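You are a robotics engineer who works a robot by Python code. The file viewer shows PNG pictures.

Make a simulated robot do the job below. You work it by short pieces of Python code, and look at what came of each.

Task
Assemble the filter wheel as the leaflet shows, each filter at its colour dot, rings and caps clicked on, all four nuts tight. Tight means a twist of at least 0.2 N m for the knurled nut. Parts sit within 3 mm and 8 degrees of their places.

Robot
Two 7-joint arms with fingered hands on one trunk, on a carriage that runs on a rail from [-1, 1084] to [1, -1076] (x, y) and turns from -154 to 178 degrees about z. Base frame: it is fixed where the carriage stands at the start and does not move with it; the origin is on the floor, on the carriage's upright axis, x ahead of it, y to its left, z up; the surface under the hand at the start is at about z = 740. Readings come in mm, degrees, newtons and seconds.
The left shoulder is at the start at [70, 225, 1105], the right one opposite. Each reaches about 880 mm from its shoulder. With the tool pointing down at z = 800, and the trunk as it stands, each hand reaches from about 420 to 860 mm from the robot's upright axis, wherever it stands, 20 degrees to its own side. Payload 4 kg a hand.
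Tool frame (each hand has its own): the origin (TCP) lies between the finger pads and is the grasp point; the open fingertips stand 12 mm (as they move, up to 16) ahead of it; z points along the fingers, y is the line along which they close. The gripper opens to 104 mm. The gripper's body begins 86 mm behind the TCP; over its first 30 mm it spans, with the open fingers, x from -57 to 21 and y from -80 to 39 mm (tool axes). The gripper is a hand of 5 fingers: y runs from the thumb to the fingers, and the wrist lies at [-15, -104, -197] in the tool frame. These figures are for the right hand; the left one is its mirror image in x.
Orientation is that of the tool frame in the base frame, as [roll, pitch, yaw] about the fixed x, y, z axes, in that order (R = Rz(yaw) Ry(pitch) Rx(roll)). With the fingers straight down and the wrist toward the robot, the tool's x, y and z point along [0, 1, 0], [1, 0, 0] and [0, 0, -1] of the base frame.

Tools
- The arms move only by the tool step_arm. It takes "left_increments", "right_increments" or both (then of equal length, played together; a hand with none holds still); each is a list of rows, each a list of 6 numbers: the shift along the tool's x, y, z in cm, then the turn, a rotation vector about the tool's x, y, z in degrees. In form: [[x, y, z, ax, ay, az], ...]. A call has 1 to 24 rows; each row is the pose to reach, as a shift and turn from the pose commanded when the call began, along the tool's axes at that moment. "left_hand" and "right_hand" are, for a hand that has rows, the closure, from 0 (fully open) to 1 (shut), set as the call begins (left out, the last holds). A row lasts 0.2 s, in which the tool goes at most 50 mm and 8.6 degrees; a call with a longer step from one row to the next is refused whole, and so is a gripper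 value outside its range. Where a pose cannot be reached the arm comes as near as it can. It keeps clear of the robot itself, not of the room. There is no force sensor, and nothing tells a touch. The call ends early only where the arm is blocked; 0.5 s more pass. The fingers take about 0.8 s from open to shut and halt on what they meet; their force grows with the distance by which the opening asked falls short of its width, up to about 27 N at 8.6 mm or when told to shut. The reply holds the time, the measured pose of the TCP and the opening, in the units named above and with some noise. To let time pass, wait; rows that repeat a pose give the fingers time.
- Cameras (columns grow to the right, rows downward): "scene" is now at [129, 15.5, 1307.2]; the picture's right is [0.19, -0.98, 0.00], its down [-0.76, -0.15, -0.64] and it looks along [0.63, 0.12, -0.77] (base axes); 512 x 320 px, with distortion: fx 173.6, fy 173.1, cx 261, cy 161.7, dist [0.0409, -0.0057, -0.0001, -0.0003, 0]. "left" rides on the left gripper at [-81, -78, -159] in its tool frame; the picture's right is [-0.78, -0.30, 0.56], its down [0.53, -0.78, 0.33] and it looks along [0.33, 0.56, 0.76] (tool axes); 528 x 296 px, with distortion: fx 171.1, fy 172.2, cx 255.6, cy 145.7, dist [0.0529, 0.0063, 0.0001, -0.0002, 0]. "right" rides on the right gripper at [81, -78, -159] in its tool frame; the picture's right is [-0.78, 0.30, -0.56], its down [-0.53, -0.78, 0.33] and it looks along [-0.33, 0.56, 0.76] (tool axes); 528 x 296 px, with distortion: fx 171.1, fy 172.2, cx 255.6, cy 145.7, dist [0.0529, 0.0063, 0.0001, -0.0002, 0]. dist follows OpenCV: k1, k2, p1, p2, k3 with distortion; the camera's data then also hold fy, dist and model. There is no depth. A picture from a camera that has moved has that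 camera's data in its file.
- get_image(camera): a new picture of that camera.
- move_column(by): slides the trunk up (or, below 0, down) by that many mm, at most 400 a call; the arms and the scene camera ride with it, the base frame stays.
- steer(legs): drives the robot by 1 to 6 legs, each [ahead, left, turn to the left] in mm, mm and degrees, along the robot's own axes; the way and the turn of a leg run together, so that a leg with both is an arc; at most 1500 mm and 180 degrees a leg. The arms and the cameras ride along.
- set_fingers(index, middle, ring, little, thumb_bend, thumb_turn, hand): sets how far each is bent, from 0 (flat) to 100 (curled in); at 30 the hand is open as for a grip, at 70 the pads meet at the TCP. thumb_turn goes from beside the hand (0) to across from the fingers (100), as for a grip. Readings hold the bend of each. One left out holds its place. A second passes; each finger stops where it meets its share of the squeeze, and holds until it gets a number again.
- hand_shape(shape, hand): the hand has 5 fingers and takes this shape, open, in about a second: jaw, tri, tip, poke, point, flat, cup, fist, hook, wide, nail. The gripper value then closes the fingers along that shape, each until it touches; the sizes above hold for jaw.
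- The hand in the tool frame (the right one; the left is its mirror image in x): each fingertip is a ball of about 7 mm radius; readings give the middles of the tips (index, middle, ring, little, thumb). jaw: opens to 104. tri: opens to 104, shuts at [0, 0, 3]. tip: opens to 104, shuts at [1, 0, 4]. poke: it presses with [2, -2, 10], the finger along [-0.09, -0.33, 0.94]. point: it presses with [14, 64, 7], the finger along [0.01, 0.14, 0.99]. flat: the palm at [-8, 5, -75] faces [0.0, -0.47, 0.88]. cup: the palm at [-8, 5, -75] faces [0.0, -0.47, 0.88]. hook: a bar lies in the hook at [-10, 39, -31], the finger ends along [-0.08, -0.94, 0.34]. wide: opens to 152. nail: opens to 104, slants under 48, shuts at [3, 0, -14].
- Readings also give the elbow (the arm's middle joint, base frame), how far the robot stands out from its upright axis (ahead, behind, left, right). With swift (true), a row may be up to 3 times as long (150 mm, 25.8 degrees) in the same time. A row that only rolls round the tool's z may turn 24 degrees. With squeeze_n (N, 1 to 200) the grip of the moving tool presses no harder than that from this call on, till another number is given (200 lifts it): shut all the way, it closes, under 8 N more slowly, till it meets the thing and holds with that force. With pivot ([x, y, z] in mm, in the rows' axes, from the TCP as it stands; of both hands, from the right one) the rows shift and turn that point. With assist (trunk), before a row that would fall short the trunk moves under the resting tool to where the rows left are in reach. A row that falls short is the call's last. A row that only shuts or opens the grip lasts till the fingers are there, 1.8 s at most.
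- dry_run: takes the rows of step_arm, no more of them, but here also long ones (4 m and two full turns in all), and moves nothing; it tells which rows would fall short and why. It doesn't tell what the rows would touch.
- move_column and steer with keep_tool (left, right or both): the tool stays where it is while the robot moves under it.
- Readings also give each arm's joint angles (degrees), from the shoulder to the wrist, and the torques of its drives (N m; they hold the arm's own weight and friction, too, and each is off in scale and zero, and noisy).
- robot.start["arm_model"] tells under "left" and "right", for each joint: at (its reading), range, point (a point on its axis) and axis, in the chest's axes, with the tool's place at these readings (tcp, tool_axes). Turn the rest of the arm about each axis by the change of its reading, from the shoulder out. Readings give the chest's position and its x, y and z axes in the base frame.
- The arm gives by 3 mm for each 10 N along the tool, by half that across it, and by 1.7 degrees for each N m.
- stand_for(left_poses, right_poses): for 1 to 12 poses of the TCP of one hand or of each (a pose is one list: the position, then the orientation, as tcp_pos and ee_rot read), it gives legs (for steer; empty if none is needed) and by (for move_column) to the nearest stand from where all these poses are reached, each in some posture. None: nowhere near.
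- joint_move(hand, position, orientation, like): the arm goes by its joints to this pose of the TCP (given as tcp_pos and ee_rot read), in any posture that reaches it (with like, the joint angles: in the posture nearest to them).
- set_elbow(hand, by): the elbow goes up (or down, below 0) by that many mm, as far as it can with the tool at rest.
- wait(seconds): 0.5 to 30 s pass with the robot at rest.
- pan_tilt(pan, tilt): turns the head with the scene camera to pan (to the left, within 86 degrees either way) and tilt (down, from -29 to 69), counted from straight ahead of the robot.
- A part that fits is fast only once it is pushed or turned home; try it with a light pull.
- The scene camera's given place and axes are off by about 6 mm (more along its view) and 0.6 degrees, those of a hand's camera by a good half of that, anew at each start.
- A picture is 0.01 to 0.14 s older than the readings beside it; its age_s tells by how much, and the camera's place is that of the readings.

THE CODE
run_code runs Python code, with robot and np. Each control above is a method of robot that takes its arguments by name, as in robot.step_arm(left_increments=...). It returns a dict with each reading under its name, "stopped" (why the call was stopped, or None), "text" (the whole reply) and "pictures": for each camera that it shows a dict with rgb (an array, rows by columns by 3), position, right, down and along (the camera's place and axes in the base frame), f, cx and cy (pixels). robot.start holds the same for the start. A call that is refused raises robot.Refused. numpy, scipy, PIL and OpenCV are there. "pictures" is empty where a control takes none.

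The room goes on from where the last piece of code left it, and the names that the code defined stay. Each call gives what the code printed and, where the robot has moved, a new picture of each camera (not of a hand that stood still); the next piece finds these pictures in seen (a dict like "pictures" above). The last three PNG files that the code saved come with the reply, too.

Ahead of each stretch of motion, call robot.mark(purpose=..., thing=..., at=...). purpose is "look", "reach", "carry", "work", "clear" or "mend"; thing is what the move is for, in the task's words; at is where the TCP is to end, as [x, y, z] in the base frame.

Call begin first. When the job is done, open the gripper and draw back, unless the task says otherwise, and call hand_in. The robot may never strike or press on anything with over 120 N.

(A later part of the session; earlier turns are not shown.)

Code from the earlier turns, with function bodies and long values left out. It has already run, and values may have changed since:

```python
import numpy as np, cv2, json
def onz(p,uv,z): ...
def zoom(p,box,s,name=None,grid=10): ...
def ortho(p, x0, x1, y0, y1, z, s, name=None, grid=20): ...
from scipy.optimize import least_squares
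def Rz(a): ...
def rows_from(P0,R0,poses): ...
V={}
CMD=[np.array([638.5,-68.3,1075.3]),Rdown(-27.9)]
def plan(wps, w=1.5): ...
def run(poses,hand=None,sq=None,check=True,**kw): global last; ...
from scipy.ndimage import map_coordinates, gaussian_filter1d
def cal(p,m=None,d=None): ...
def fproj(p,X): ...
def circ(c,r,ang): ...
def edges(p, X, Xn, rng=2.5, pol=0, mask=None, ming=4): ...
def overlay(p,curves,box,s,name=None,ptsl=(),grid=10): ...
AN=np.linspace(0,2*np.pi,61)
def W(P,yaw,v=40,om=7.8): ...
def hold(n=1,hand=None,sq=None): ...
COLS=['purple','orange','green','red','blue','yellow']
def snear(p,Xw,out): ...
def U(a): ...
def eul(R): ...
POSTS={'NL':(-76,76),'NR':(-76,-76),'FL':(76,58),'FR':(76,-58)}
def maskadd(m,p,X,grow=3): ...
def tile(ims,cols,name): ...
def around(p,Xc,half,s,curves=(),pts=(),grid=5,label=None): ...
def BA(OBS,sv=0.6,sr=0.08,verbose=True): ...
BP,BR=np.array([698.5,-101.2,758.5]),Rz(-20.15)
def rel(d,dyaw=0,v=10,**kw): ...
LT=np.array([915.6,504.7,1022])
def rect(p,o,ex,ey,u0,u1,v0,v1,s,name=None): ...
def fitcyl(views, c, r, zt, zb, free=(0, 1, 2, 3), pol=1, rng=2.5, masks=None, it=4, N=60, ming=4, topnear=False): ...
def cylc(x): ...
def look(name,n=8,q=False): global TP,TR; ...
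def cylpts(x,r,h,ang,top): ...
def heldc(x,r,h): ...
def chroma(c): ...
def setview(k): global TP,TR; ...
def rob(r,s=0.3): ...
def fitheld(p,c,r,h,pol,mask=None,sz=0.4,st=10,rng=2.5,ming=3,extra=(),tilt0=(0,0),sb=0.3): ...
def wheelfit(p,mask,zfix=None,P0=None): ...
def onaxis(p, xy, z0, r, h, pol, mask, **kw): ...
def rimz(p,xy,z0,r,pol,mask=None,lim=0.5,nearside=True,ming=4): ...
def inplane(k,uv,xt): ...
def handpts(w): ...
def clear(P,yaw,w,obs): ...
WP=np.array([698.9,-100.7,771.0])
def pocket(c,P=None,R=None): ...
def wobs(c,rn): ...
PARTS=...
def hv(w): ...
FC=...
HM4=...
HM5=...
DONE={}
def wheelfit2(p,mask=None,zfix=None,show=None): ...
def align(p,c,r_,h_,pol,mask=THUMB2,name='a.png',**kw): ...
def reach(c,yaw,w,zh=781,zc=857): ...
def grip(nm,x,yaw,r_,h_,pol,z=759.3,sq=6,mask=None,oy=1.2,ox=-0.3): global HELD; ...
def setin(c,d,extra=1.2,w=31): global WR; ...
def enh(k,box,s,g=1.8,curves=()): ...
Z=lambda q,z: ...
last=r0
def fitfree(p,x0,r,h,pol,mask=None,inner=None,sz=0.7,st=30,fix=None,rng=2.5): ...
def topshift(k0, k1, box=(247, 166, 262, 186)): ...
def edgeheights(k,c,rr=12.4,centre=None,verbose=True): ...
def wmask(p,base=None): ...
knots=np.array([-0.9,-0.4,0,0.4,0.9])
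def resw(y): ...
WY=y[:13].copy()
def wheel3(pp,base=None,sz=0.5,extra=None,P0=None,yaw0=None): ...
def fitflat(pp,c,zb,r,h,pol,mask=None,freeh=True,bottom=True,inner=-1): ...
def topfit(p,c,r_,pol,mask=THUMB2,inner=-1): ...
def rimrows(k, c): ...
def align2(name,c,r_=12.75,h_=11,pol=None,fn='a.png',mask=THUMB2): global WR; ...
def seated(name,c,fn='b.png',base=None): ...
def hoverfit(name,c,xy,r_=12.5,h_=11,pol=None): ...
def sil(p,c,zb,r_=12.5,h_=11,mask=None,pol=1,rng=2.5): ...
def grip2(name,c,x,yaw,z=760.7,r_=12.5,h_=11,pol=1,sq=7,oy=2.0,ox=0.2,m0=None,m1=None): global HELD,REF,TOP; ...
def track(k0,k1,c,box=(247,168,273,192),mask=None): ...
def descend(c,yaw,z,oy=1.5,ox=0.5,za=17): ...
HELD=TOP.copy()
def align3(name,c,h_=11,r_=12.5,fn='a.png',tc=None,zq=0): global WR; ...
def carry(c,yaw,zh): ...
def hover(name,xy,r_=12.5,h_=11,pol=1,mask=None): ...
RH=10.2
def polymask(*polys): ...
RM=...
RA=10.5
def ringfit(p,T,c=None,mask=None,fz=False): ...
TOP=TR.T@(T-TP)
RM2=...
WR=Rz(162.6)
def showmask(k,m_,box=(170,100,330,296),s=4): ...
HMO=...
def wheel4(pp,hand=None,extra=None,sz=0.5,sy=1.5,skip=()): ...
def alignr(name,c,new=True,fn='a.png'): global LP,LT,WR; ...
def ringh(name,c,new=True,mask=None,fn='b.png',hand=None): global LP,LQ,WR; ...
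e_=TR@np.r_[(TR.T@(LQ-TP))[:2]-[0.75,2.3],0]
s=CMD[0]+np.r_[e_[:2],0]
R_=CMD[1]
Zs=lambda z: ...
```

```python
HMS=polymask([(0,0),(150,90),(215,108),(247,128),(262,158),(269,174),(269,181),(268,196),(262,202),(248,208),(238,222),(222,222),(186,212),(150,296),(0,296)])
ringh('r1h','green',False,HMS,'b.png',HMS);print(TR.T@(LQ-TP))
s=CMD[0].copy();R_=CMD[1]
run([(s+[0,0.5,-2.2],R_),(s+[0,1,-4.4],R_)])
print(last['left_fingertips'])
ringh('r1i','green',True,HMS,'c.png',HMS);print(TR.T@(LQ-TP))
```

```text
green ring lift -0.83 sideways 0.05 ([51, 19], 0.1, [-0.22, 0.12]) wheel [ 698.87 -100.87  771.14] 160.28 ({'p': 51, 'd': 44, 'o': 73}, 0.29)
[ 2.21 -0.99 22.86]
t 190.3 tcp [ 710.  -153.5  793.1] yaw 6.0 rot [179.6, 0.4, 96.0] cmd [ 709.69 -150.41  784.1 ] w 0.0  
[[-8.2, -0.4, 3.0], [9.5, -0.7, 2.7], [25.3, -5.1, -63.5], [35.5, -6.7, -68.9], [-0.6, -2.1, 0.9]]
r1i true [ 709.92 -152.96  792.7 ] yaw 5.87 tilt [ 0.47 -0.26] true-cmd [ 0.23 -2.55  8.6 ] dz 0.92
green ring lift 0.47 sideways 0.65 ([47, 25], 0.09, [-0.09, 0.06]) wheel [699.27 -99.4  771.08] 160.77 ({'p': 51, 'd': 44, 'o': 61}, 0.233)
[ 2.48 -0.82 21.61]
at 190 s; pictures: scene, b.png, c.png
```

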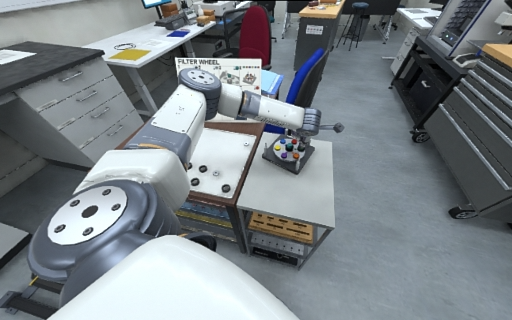

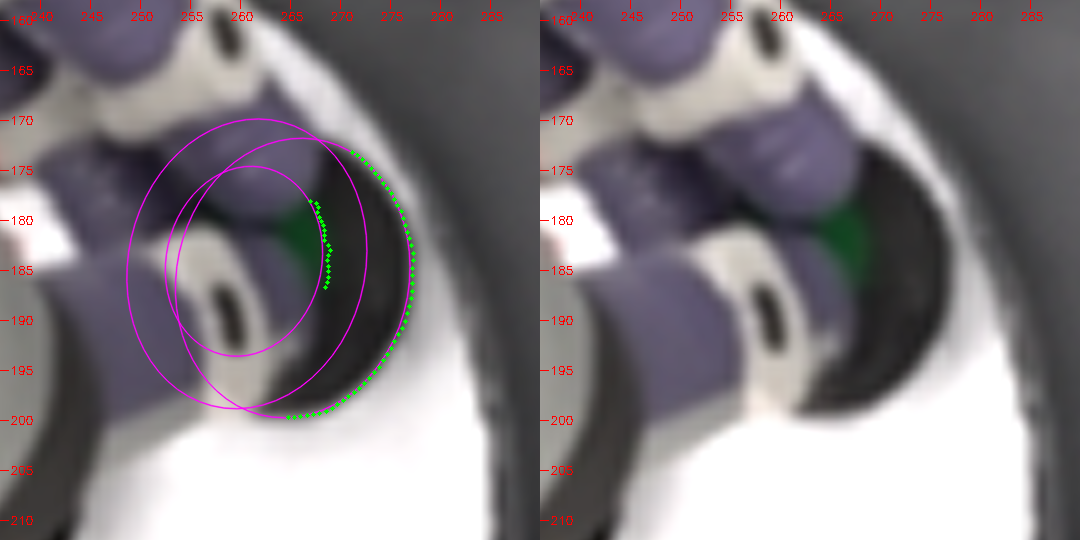

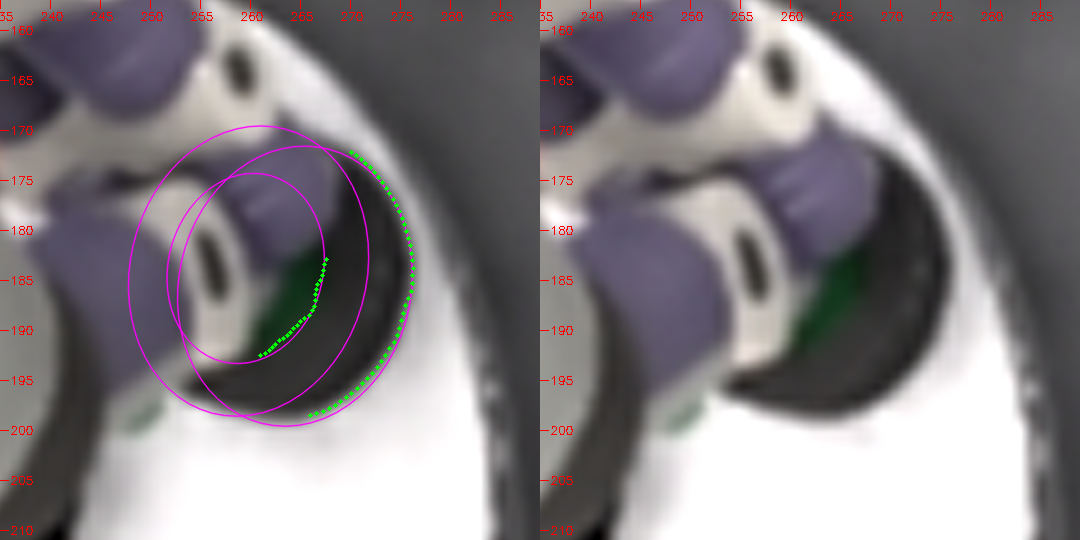

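```python
robot.mark(purpose='work',thing='ring over the green filter: light pull',at=[LQ[0],LQ[1],785])
R_=CMD[1];q=LQ.copy()
tg=np.r_[q[:2],0]-R_@[0.3,0.8,0]-np.array([0.4,-0.4,0]);s=CMD[0].copy()
run([(s+[0,0,5],R_),(np.r_[(s[:2]+tg[:2])/2,794.5],R_),(np.r_[tg[:2],798],R_)])
hold(1,hv(36),200)
ringh('r1j','green');print(TR.T@(LQ-TP))
```

```text
t 191.3 tcp [ 708.1 -150.1  797.9] yaw 6.0 rot [180.0, 0.2, 96.0] cmd [ 707.86 -150.66  798.  ] w 0.0  
t 192.5 tcp [ 708.  -150.6  797.8] yaw 6.0 rot [180.0, 0.1, 96.0] cmd [ 707.86 -150.66  798.  ] w 34.6  
r1j true [ 708.43 -150.91  797.7 ] yaw 5.97 tilt [ 0.07 -0.07] true-cmd [ 0.57 -0.25 -0.3 ] dz 0.23
green ring lift 0.32 sideways 0.34 ([47, 41, 60], 0.08, [0.2, -0.01]) wheel [699.61 -99.53 770.62] 162.24 ({'p': 45, 'd': 12, 'o': 79}, 0.079)
[ 0.16  2.25 27.08]
at 193 s; pictures: scene, left, b.png
```

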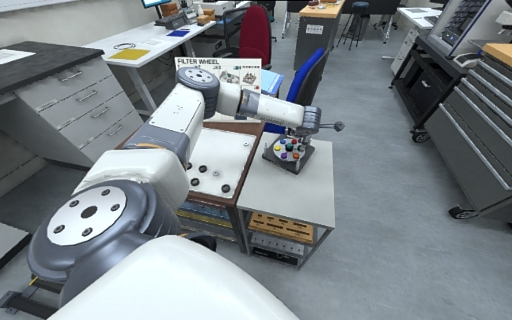

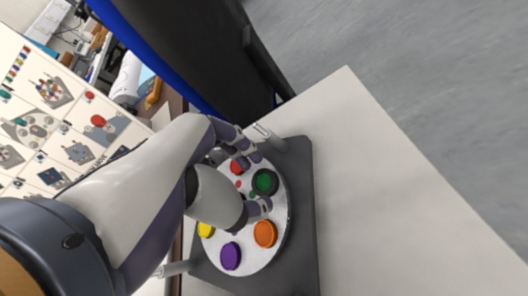

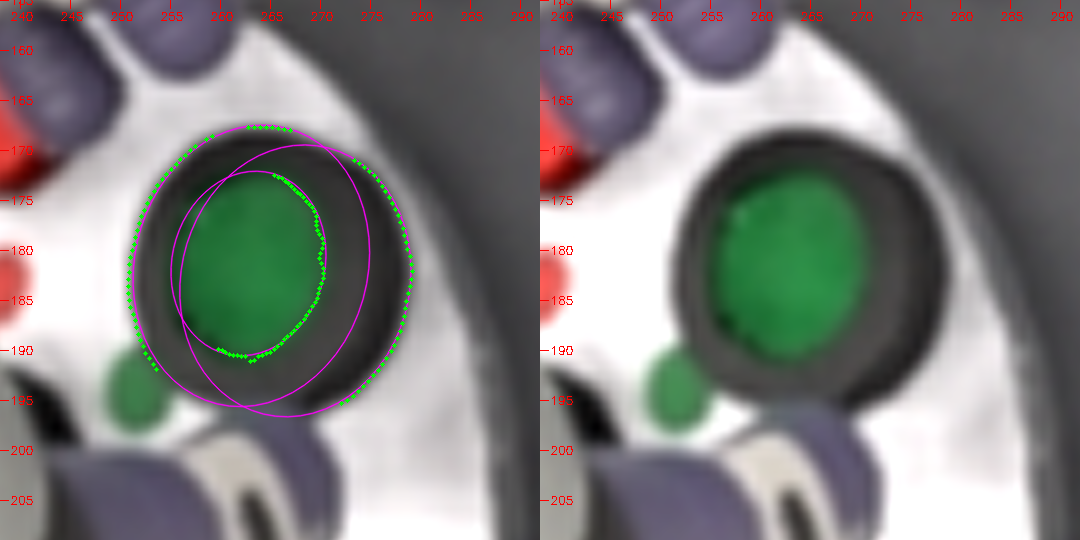

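```python
e_=TR@np.r_[(TR.T@(LQ-TP))[:2]-[0.3,0.9],0];s=CMD[0]+np.r_[e_[:2],0];R_=CMD[1]
Zs=lambda z:(np.r_[s[:2],z],R_)
run([Zs(795),Zs(789),Zs(785.2)])
hold(1,1.0,4)
h0=ringh('r1k','green',True,RM,None)
run([Zs(787.5),Zs(790.5)])
h1=ringh('r1l','green',True,RM)
```

```text
t 193.6 tcp [ 708.9 -151.7  783.4] yaw 6.0 rot [180.0, 0.1, 96.0] cmd [ 709.21 -150.65  785.2 ] w 35.1  
t 194.6 tcp [ 709.3 -151.6  783.5] yaw 6.0 rot [180.0, 0.1, 96.0] cmd [ 709.21 -150.65  785.2 ] w 27.8  
r1k true [ 709.66 -150.89  783.75] yaw 6.02 tilt [-0.   0.1] true-cmd [ 0.44 -0.24 -1.45] dz -0.59
green ring lift -0.04 sideways 0.55 ([23, 34, 60], 0.08, [0.26, -0.08]) wheel [699.61 -99.07 770.52] 162.62 ({'p': 50, 'd': 0, 'o': 71}, 0.087)
t 195.5 tcp [ 708.2 -151.4  790.9] yaw 6.0 rot [179.9, 0.2, 96.0] cmd [ 709.21 -150.65  790.5 ] w 24.7  
r1l true [ 709.53 -151.52  790.95] yaw 5.98 tilt [ 0.11 -0.11] true-cmd [ 0.32 -0.87  0.45] dz -0.11
green ring lift 0.07 sideways 0.16 ([28, 37, 60], 0.14, [0.11, -0.08]) wheel [699.91 -99.04 770.42] 162.96 ({'p': 49, 'd': 0, 'o': 72}, 0.083)
at 196 s; pictures: scene, left, b.png
```

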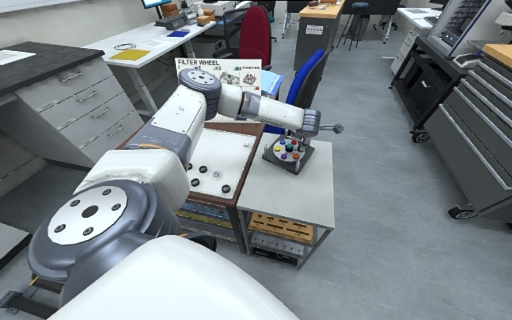

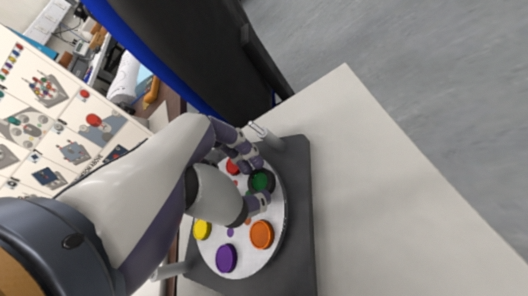

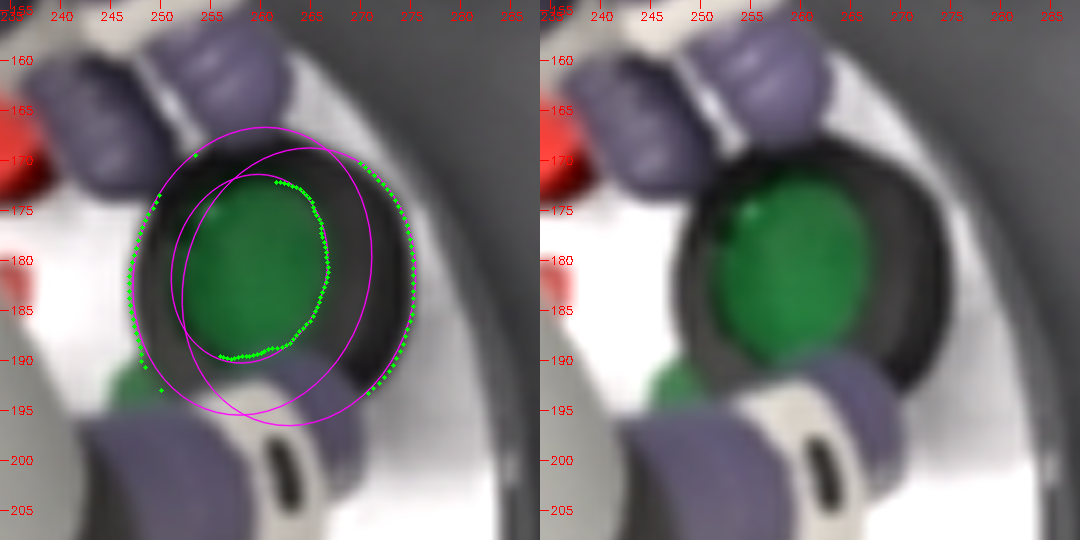

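```python
DONE['green']=(16,10.5)
PARTS['ring2']=(451.3,104.7)
for yw in (-20,-25,-30,-35,-40,-45):
    ps=plan([(CMD[0]+[0,0,70],CMD[1],100,20),W([451,105,820],yw,100,20),W([451,105,758],yw,100,20)],w=0.01)
    print(yw,robot.dry_run(left_increments=rows_from(CMD[0],CMD[1],ps))['text'][:150])
a=ortho(cal(V['r1b']),405,500,60,150,749,6,None,10);b=ortho(cal(V['Bb']),405,500,60,150,749,6,None,10);tile([a,b],2,'a.png')
```

```text
-20 every row is in reach
left fingertips at the last pose, as now bent (base frame): [[464.0, 92.0, 755.0], [472.0, 107.0, 755.0], [454.0, 131.0, 820.0],
-25 every row is in reach
left fingertips at the last pose, as now bent (base frame): [[463.0, 91.0, 755.0], [472.0, 105.0, 755.0], [456.0, 130.0, 820.0],
-30 every row is in reach
left fingertips at the last pose, as now bent (base frame): [[462.0, 90.0, 755.0], [472.0, 103.0, 755.0], [458.0, 130.0, 820.0],
-35 every row is in reach
left fingertips at the last pose, as now bent (base frame): [[460.0, 89.0, 755.0], [472.0, 102.0, 755.0], [460.0, 129.0, 820.0],
-40 every row is in reach
left fingertips at the last pose, as now bent (base frame): [[459.0, 88.0, 755.0], [471.0, 100.0, 755.0], [462.0, 128.0, 820.0],
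-45 every row is in reach
left fingertips at the last pose, as now bent (base frame): [[457.0, 87.0, 755.0], [471.0, 98.0, 755.0], [464.0, 127.0, 820.0],
at 196 s; pictures: scene, a.png
```

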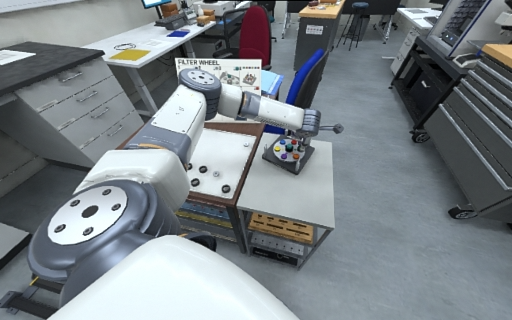

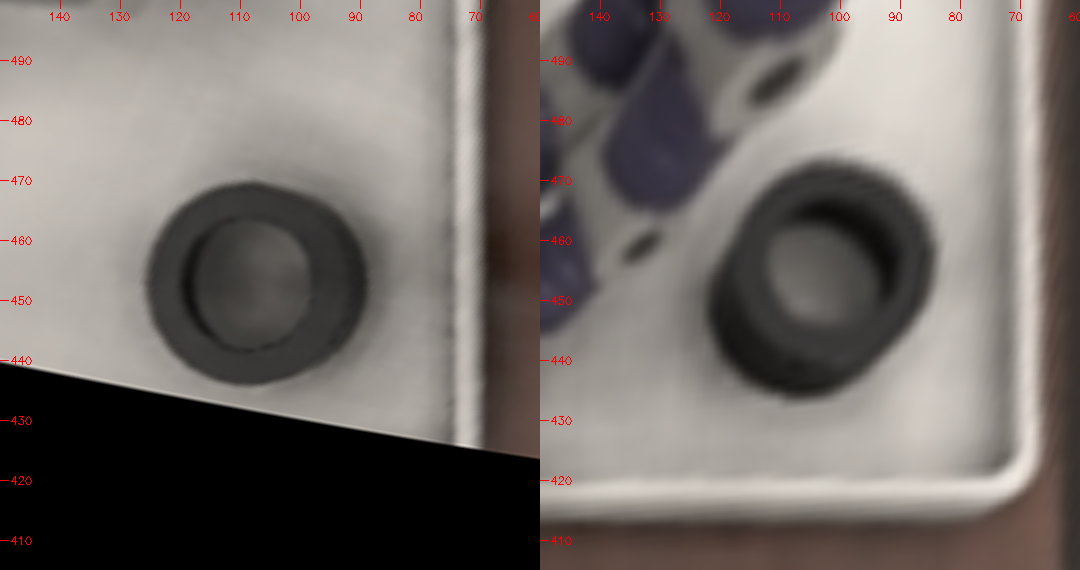

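```python
OFF=np.array([0,0,0.3])
robot.mark(purpose='reach',thing='second ring',at=[451,105,760])
reach(PARTS['ring2'],-38,38)
x=hover('r2',PARTS['ring2'],16,RH,1)
```

```text
t 198.8 tcp [451.1 105.6 780.4] yaw -37.8 rot [-179.7, 0.0, 52.2] cmd [450.28 105.5  780.7 ] w 39.4  
r2 true [450.96 105.99 780.47] yaw -37.95 tilt [-0.16  0.14] true-cmd [ 0.69  0.49 -0.23] dz -0.15
hover [451.88 104.98  16.07 755.2  745.  ] (75, 0.03) [-0.24  1.44 25.26]
at 199 s; pictures: scene, left, b.png
```

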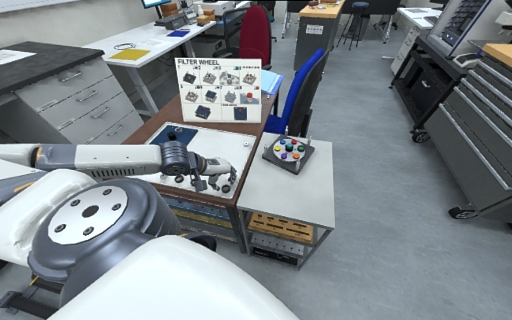

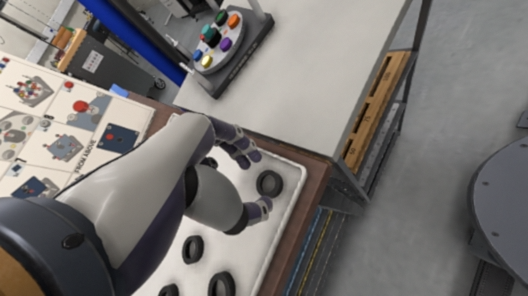

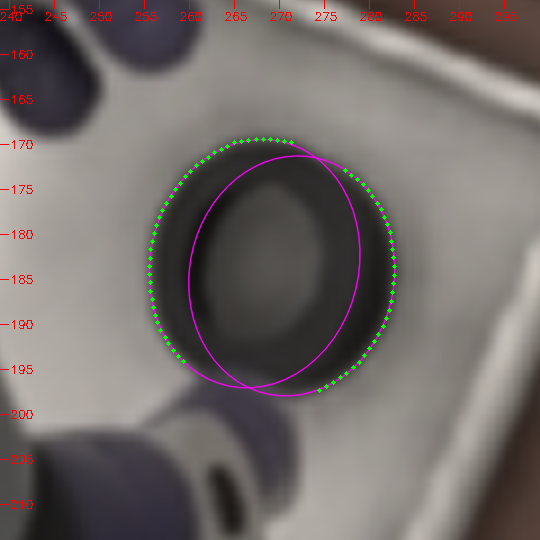

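```python
def gripr(name,x,yaw,z=760.4):
    global TOP,HELD
    r=grip2(name,'ring',x,yaw,z=z,r_=16,h_=RH,pol=1,oy=0.9,ox=0.3,m1=RM)
    p=setview(name+'b');T,i,e=ringfit(p,TP+TR@TOP);TOP=TR.T@(T-TP);HELD=TOP.copy();print('TOP',TOP,i)
gripr('r2',x,-38)
```

```text
t 200.0 tcp [451.5 103.9 759.4] yaw -37.8 rot [-179.7, 0.0, 52.2] cmd [450.3  104.81 759.9 ] w 39.4  
before [451.63 104.11  16.16 755.2  745.  ] (65, 0.05) [-0.03  0.78  4.39]
t 201.3 tcp [451.5 105.5 761.2] yaw -37.8 rot [-179.7, 0.0, 52.2] cmd [450.3  104.81 759.9 ] w 28.5  
[[-9.5, 18.9, 3.6], [8.5, 19.1, 2.9], [25.1, -7.3, -59.6], [36.0, -7.7, -66.5], [-0.7, -22.2, 1.8]]
r2b true [449.71 104.04 761.15] yaw -37.89 tilt [-0.21  0.19] true-cmd [-0.59 -0.77  1.25] dz 0.11
z 759.5929624517615 761.1514160340989 fit [451.6  103.76  16.28 755.2  745.  ] (45, 0.04) top in tool [0.94 1.69 5.94]
TOP [0.88 1.6  5.94] ([25, 35, 60], 0.1, [0.23, -0.12])
at 201 s; pictures: scene, left, c.png
```

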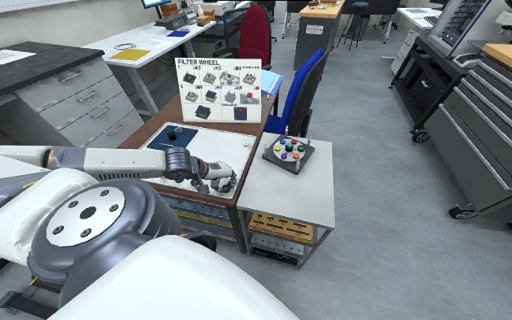

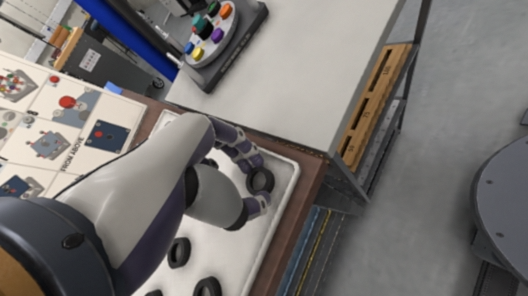

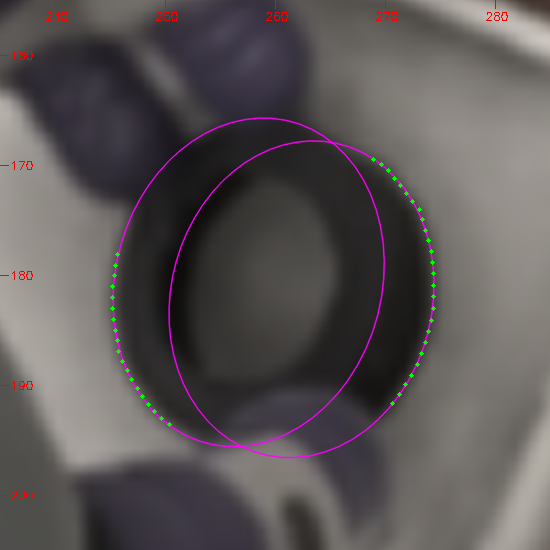

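```python
for k in ['r2a','r2b']:
    p=setview(k);print(k,TP,V[k]['read']['left_tcp_pos'])
    for nm,xy in [('ring2',PARTS['ring2']),('ring3',PARTS['ring3']),('ring5',PARTS['ring5'])]:
        xx,i,e=fitcyl([p],xy,16.1,755.2,745,free=(0,1),pol=1,masks=[RM if nm=='ring2' else HM4],rng=3,N=90,ming=6);print('  ',nm,xx[:2],i)
    T,i,e=ringfit(p,np.r_[451.6,104,755.2]);print('   ringfit',T,i)
import cv2
def regis(k0,k1,box,mask=None):
    a=V[k0]['rgb'].astype(float).mean(2);b=V[k1]['rgb'].astype(float).mean(2);x0,y0,x1,y1=box;yy,xx=np.mgrid[y0:y1,x0:x1].astype(float);A=a[y0:y1,x0:x1]
    s=least_squares(lambda y:(map_coordinates(b,[yy+y[1],xx+y[0]],order=3)*y[2]+y[3]-A).ravel(),[0.01,0.01,1,0],jac='3-point');return s.x[:2]
print('tray corner',regis('r2a','r2b',(285,150,310,180)),'ring right',regis('r2a','r2b',(255,172,279,188)))
tile([enh('r2a',(230,145,310,215),7,1.5),enh('r2b',(230,145,310,215),7,1.5)],2,'a.png')
```

```text
r2a [451.04 104.61 759.59] [451.5, 103.9, 759.4]
   ring2 [451.58 104.14] (44, 0.06)
   ring3 [451.36 231.1 ] (37, 0.04)
   ring5 [519.27 231.01] (51, 0.09)
   ringfit [451.47 104.17 755.2 ] ([25, 36, 60], 0.1, [0.09, -0.14])
r2b [449.71 104.04 761.15] [451.5, 105.5, 761.2]
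   ring2 [451.44 103.84] (45, 0.09)
   ring3 [450.97 232.05] (37, 0.06)
   ring5 [519.09 232.25] (51, 0.05)
   ringfit [451.49 103.77 755.2 ] ([25, 35, 60], 0.1, [0.23, -0.12])
tray corner [-0.21  0.29] ring right [-0.24 -0.13]
at 201 s; pictures: a.png
```

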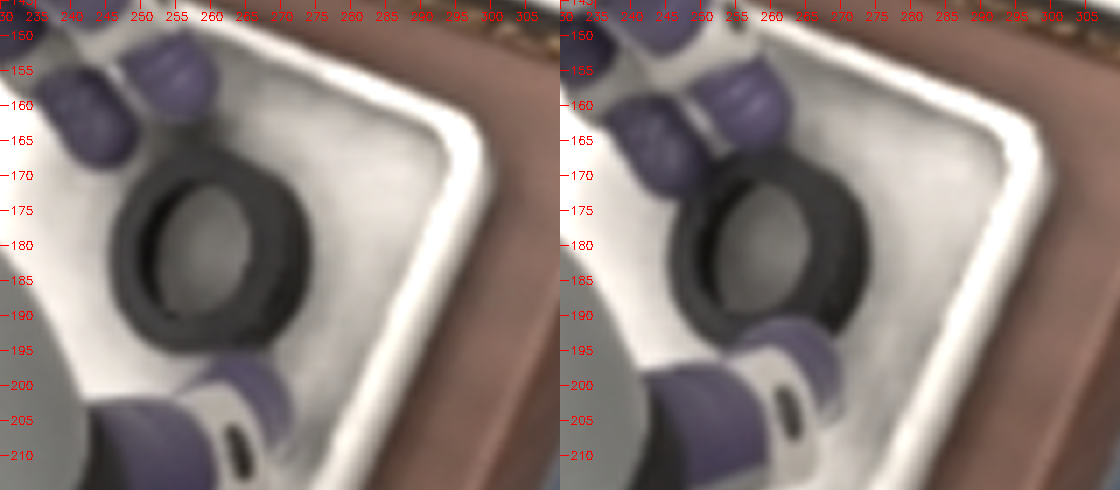

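```python
p=setview('r2b');T=TP+TR@TOP;T=onz(p,fproj(p,T)[0],T[2]+0.9);TOP=TR.T@(T-TP);HELD=TOP.copy();print(TOP)
q=pocket('blue');robot.mark(purpose='carry',thing='ring for the blue filter',at=[q[0],q[1],785])
s=CMD[0].copy();R_=CMD[1]
run([(s+[0,0,4],R_),(s+[0,0,12],R_)])
p=look('r2c',12);T,i,e=ringfit(p,TP+TR@TOP);print(TR.T@(T-TP),i)
tile([enh('r2b',(234,156,288,208),10,1.8),enh('r2c',(234,156,288,208),10,1.8)],2,'a.png')
```

```text
[0.42 1.18 5.05]
t 202.3 tcp [450.6 103.9 771.9] yaw -37.8 rot [-179.7, 0.0, 52.2] cmd [450.3  104.81 771.9 ] w 22.7  
r2c true [450.36 105.14 771.6 ] yaw -37.89 tilt [-0.12  0.19] true-cmd [ 0.07  0.33 -0.3 ] dz 0.69
[ 0.15 -2.12  5.06] ([32, 35, 23], 0.18, [0.21, -0.12])
at 202 s; pictures: scene, left, a.png
```

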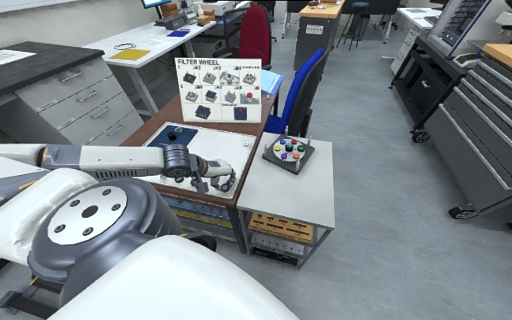

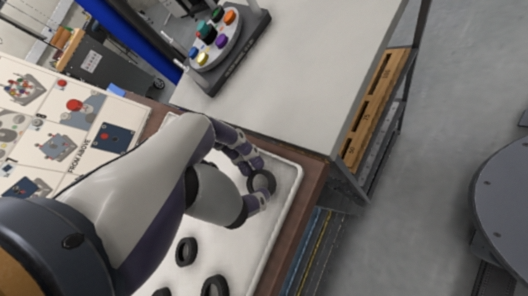

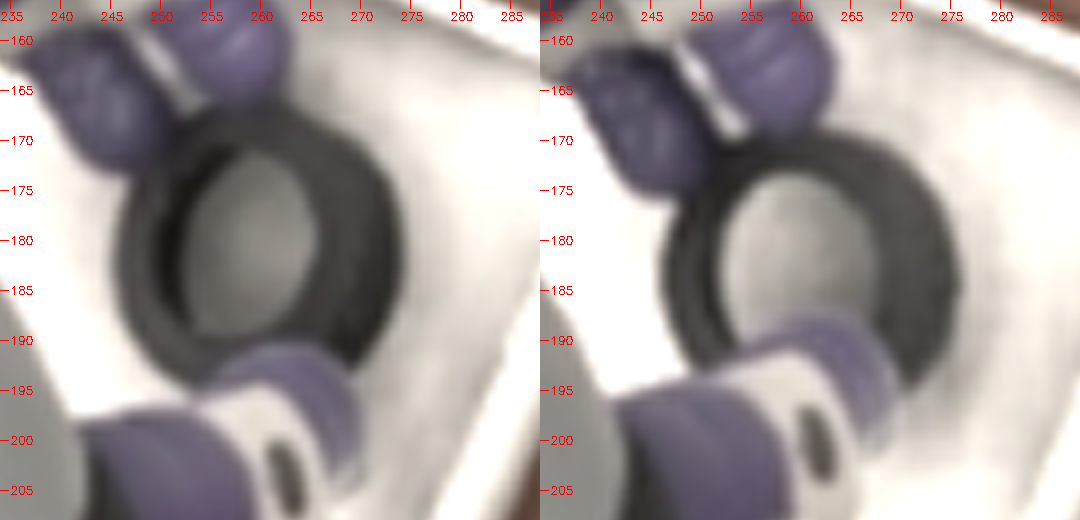

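```python
robot.mark(purpose='mend',thing='second ring',at=[451,105,759])
s=CMD[0].copy();R_=CMD[1]
run([(s+[0,0,-3],R_),(s+[0,0,-6],R_)],hand=hv(38),sq=200)
x=hover('r2d',PARTS['ring2'],16,RH,1,mask=RM2)
```

```text
t 203.2 tcp [450.7 105.3 766.8] yaw -37.8 rot [-179.7, 0.0, 52.2] cmd [450.3  104.81 765.9 ] w 37.4  
r2d true [451.22 104.96 766.24] yaw -37.97 tilt [-0.33  0.22] true-cmd [0.93 0.15 0.34] dz 1.31
hover [448.37 107.34  16.23 755.2  745.  ] (67, 0.06) [ 0.12 -3.64 11.06]
at 203 s; pictures: scene, left, b.png
```

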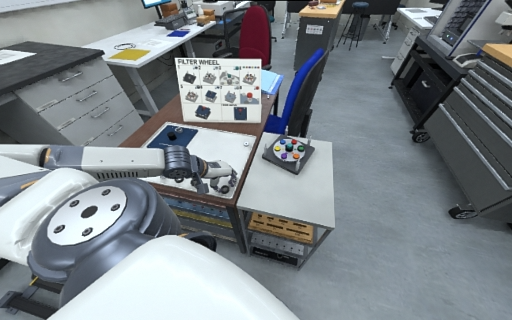

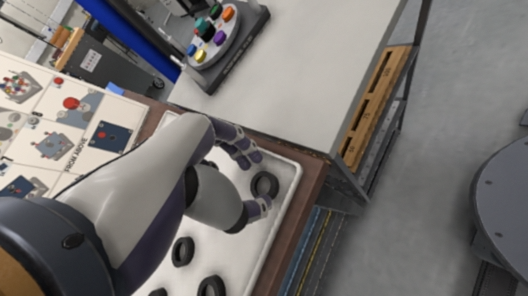

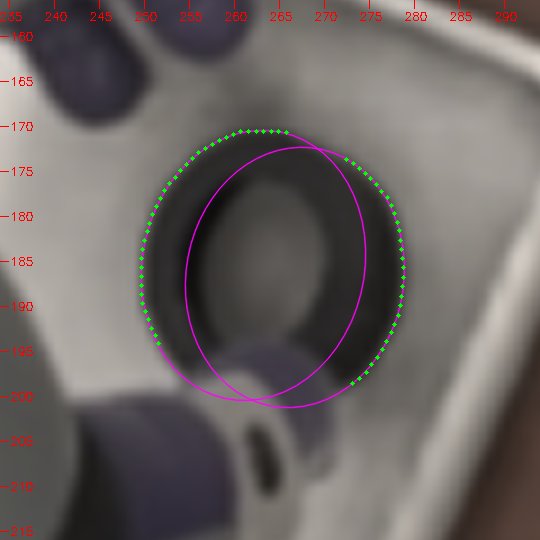

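```python
OFF=np.array([0.7,0.1,0.3])
gripr('r2e',x,-38,z=759.0)
```

```text
t 204.4 tcp [447.9 106.4 758.8] yaw -37.8 rot [-179.7, 0.0, 52.2] cmd [446.77 107.55 758.5 ] w 38.3  
before [448.06 107.69  16.22 755.2  745.  ] (64, 0.06) [0.21 0.67 3.71]
t 205.3 tcp [447.7 106.5 758.6] yaw -37.8 rot [-179.7, 0.0, 52.2] cmd [446.77 107.55 758.5 ] w 27.2  
[[-9.7, 20.8, 3.9], [9.4, 20.0, 3.6], [25.1, -7.4, -57.5], [36.3, -7.9, -63.2], [0.1, -20.8, 2.8]]
r2eb true [447.23 108.06 758.73] yaw -37.89 tilt [-0.28  0.23] true-cmd [0.46 0.5  0.23] dz -0.30
z 758.9158496101487 758.7276789258005 fit [448.44 107.76  16.23 755.2  745.  ] (45, 0.06) top in tool [0.51 1.16 3.52]
TOP [0.44 1.18 3.52] ([27, 35, 60], 0.09, [0.2, -0.04])
at 205 s; pictures: scene, left, c.png
```

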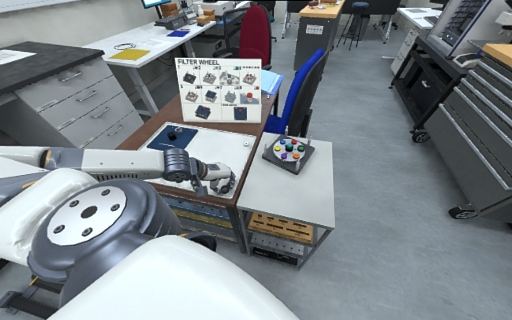

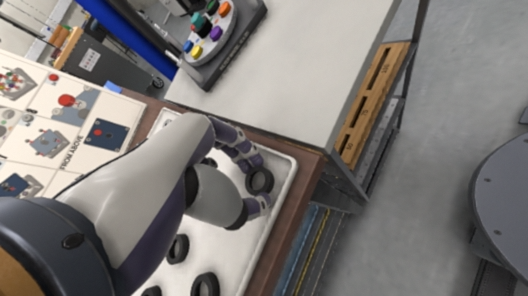

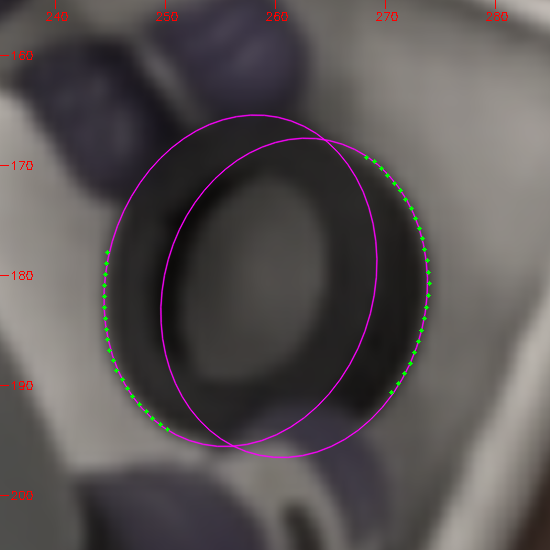

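```python
q=pocket('blue')
OFF=np.array([0.2,-0.4,0])
robot.mark(purpose='carry',thing='ring for the blue filter',at=[q[0],q[1],785])
carry(q,-42,794.5)
d=alignr('r2f','blue')
```

```text
t 208.7 tcp [736.1 -64.3 794.4] yaw -42.0 rot [179.8, 0.0, 48.0] cmd [735.73 -64.26 794.5 ] w 27.0  
r2f true [735.64 -64.39 794.17] yaw -42.01 tilt [ 0.17 -0.1 ] true-cmd [-0.08 -0.13 -0.33] dz 0.54
in-hand shift [0.93 1.35 0.01] ([9, 13, 46], 0.1, [0.16, 0.03]) wheel [ 699.42 -100.47  770.53] 162.56 ({'p': 75, 'd': 108, 'o': 99}, 0.223) 
 pocket-bottom [-0.58 -0.08 -9.92] in tool [-0.46 -0.41  9.92]
at 209 s; pictures: scene, left, a.png
```

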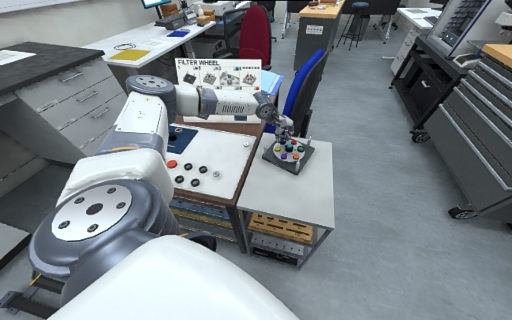

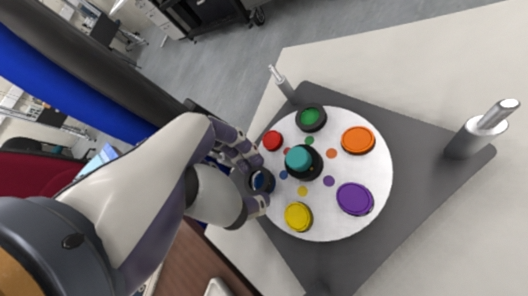

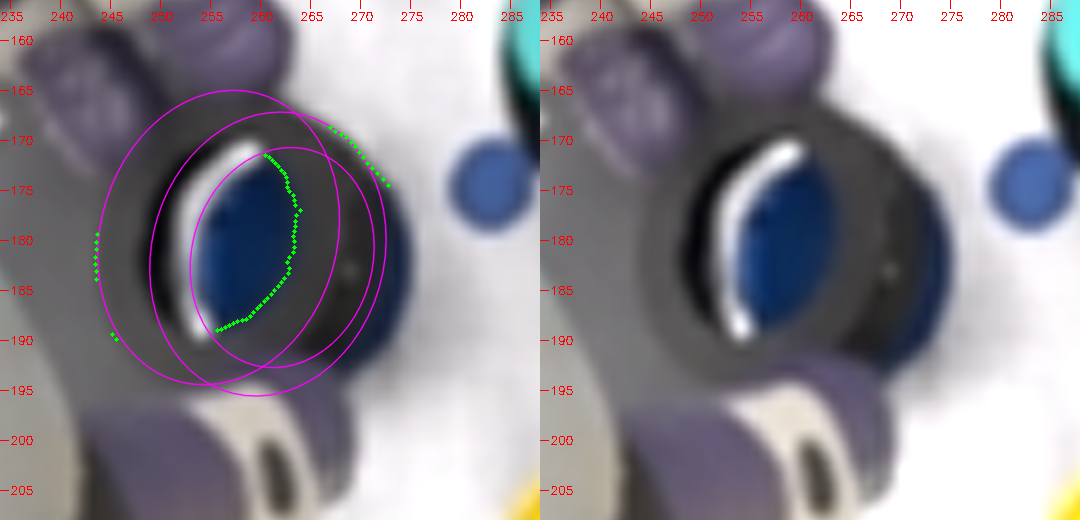

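```python
s=CMD[0].copy();R_=CMD[1];dd=np.r_[d[:2]*0.6,0]
run([(s+dd+[0,0,-1.8*k],R_) for k in (1,2,3)])
d=alignr('r2g','blue')
```

```text
t 209.5 tcp [736.9 -65.7 789.7] yaw -41.9 rot [179.8, 0.0, 48.1] cmd [735.38 -64.31 789.1 ] w 27.0  
r2g true [734.61 -64.34 789.55] yaw -42.01 tilt [ 0.16 -0.12] true-cmd [-0.77 -0.02  0.45] dz 0.35
in-hand shift [0.65 0.83 0.  ] ([5, 35, 60], 0.1, [0.13, -0.22]) wheel [ 698.41 -100.46  771.27] 162.81 ({'p': 75, 'd': 106, 'o': 100}, 0.212) 
 pocket-bottom [-0.14 -0.1  -4.56] in tool [-0.17 -0.05  4.56]
at 210 s; pictures: scene, left, a.png
```

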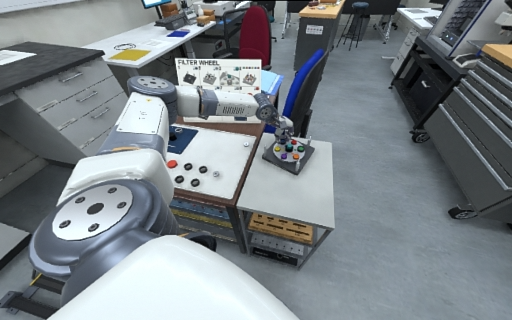

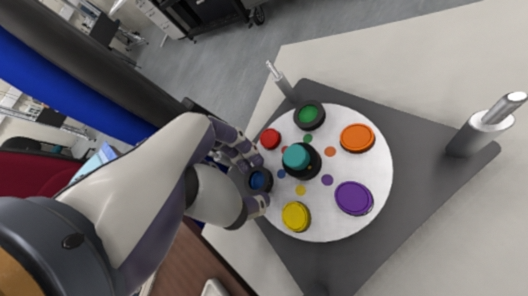

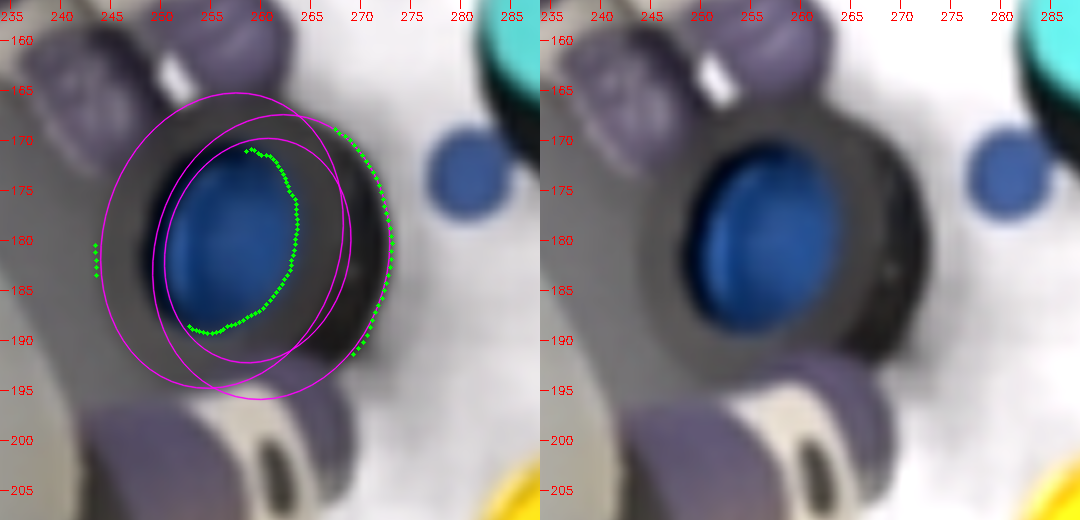

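```python
robot.mark(purpose='work',thing='ring over the blue filter: press home and light pull',at=[LT[0],LT[1],784])
s=CMD[0].copy();R_=CMD[1]
run([(s+[0,0,-2.2*k],R_) for k in (1,2,3,4,4.6)],hand=1.0,sq=16)
h=ringh('r2h','blue',True,RM,'b.png');print(TR.T@(LQ-TP))
```

```text
t 210.7 tcp [735.7 -64.8 782.9] yaw -41.9 rot [179.5, 0.0, 48.1] cmd [735.38 -64.31 778.98] w 25.3  
r2h true [735.92 -64.79 783.18] yaw -41.83 tilt [ 0.5  -0.33] true-cmd [ 0.54 -0.47  4.2 ] dz -0.66
blue ring lift -0.01 sideways 0.11 ([1, 34, 60], 0.07, [0.01, -0.16]) wheel [ 699.62 -100.43  770.47] 162.90 ({'p': 76, 'd': 103, 'o': 98}, 0.209)
[ 1.19  1.38 12.73]
at 211 s; pictures: scene, left, b.png
```

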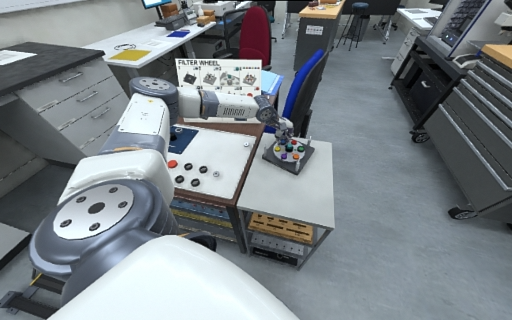

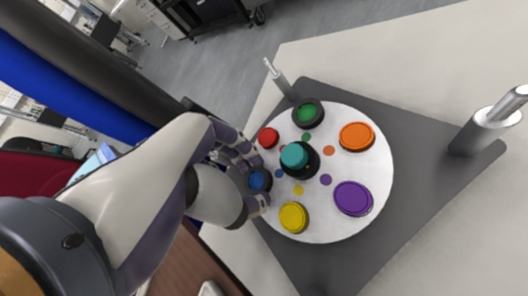

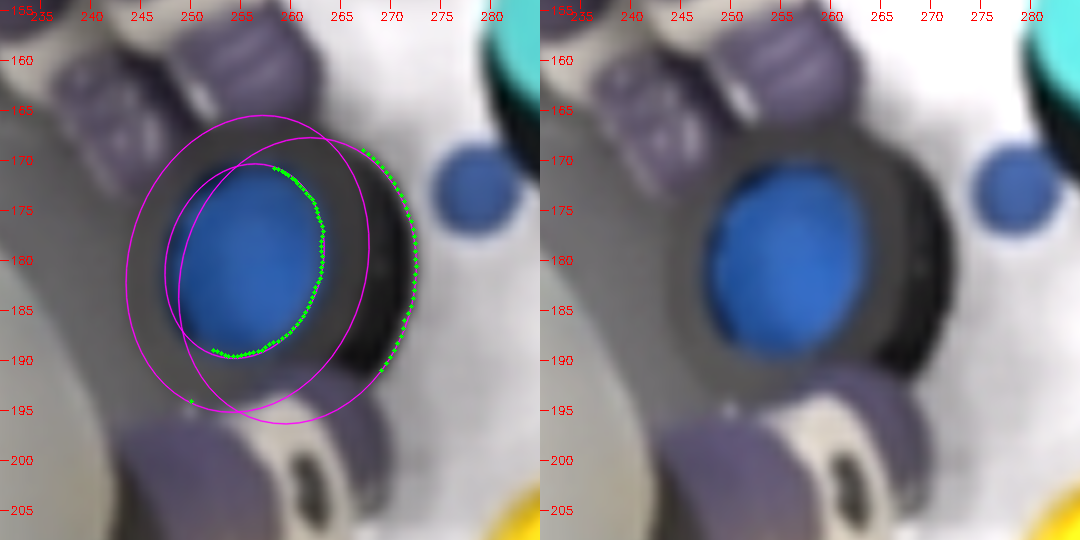

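```python
s=CMD[0].copy();R_=CMD[1];Zs=lambda z:(np.r_[s[:2],z],R_)
run([Zs(782),Zs(784),Zs(786.5),Zs(789)],hand=1.0,sq=4)
h=ringh('r2i','blue',True,RM,'b.png');print(TR.T@(LQ-TP))
```

```text
t 212.0 tcp [734.9 -64.6 787.2] yaw -41.9 rot [179.8, 0.0, 48.1] cmd [735.38 -64.31 789.  ] w 25.3  
r2i true [734.94 -63.3  787.02] yaw -41.87 tilt [ 0.11 -0.06] true-cmd [-0.44  1.01 -1.98] dz 0.42
blue ring lift 0.31 sideways 0.20 ([34, 60], 0.07, [0.07, -0.1]) wheel [698.68 -99.34 771.47] 163.09 ({'p': 74, 'd': 104, 'o': 99}, 0.212)
[ 0.95  1.6  15.55]
at 212 s; pictures: scene, b.png
```

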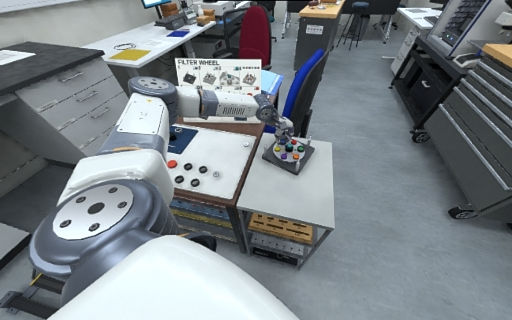

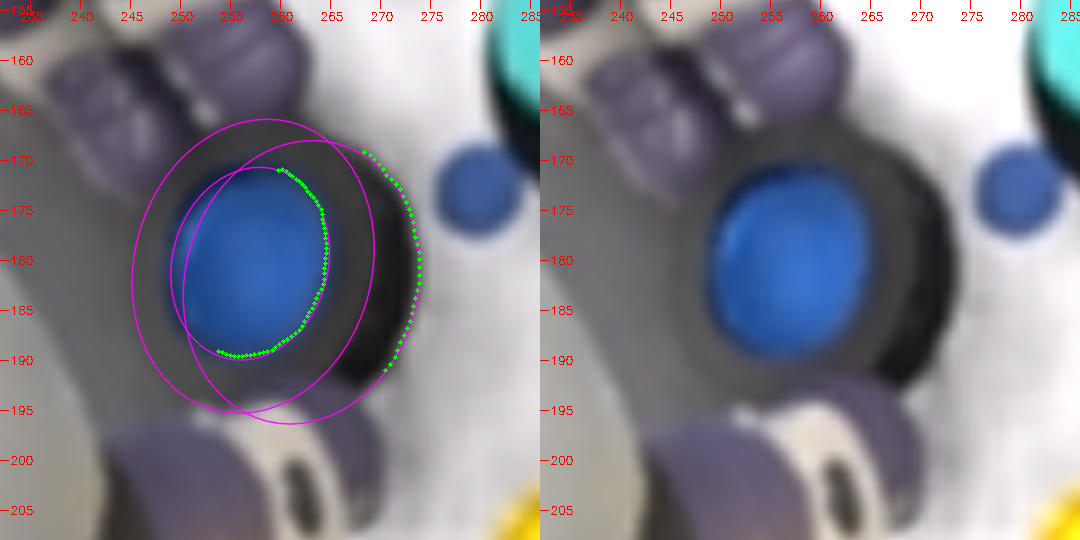

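```python
DONE['blue']=(16,10.5)
print(clear(TP,-42,38,wobs('blue',12.5)))
OFF=np.array([0,0,0.3])
robot.mark(purpose='reach',thing='third ring',at=[519,300,759])
reach(PARTS['ring6'],45,38)
x=hover('r3',PARTS['ring6'],16,RH,1)
```

```text
(np.float64(6.146453015813593), 'FL')
t 215.8 tcp [518.3 299.6 780.2] yaw 44.9 rot [179.9, 0.0, 134.9] cmd [518.08 299.08 780.7 ] w 37.1  
r3 true [519.3  299.57 780.03] yaw 44.84 tilt [0.   0.12] true-cmd [ 1.22  0.49 -0.67] dz 0.39
hover [519.45 301.95  15.98 755.2  745.  ] (76, 0.05) [ 1.54  1.75 24.84]
at 216 s; pictures: scene, left, b.png
```

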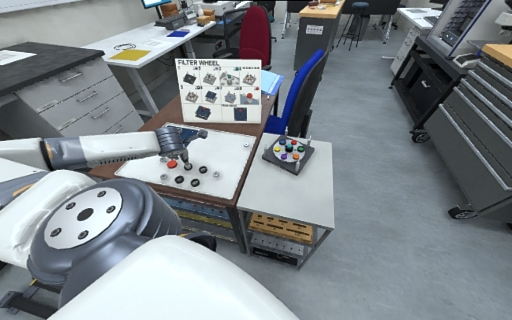

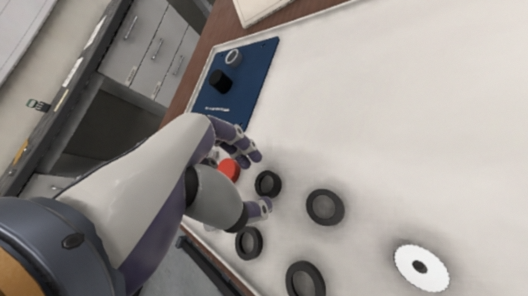

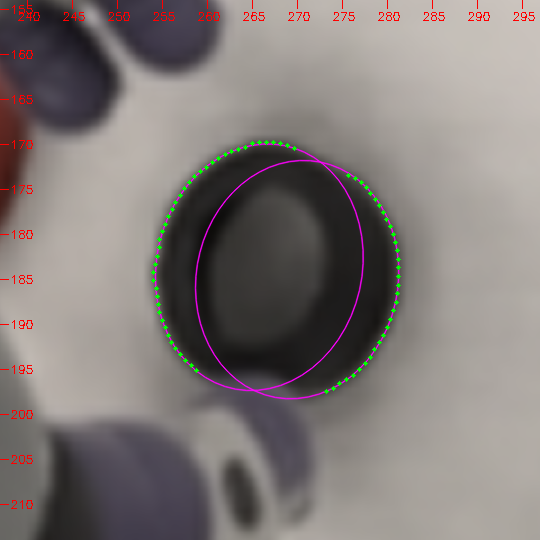

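```python
gripr('r3',x,45,z=759.2)
```

```text
t 217.1 tcp [517.7 300.7 757.9] yaw 44.9 rot [179.8, 0.0, 134.9] cmd [517.81 300.61 758.7 ] w 37.1  
before [519.36 301.18  16.02 755.2  745.  ] (68, 0.05) [0.03 1.21 2.65]
t 218.1 tcp [517.6 300.7 758. ] yaw 44.9 rot [179.9, 0.0, 134.9] cmd [517.81 300.61 758.7 ] w 26.7  
[[-8.9, 20.2, 3.6], [8.0, 21.6, 4.1], [24.6, -7.6, -57.8], [37.2, -8.2, -64.0], [0.1, -21.2, 2.8]]
r3b true [518.37 300.3  757.93] yaw 44.80 tilt [-0.03  0.24] true-cmd [ 0.56 -0.31 -0.77] dz 0.16
z 757.8495273614469 757.9326397073975 fit [519.05 301.49  16.15 755.2  745.  ] (46, 0.06) top in tool [0.35 1.31 2.74]
TOP [0.24 1.5  2.74] ([26, 35, 60], 0.1, [0.16, 0.13])
at 218 s; pictures: scene, left, c.png
```

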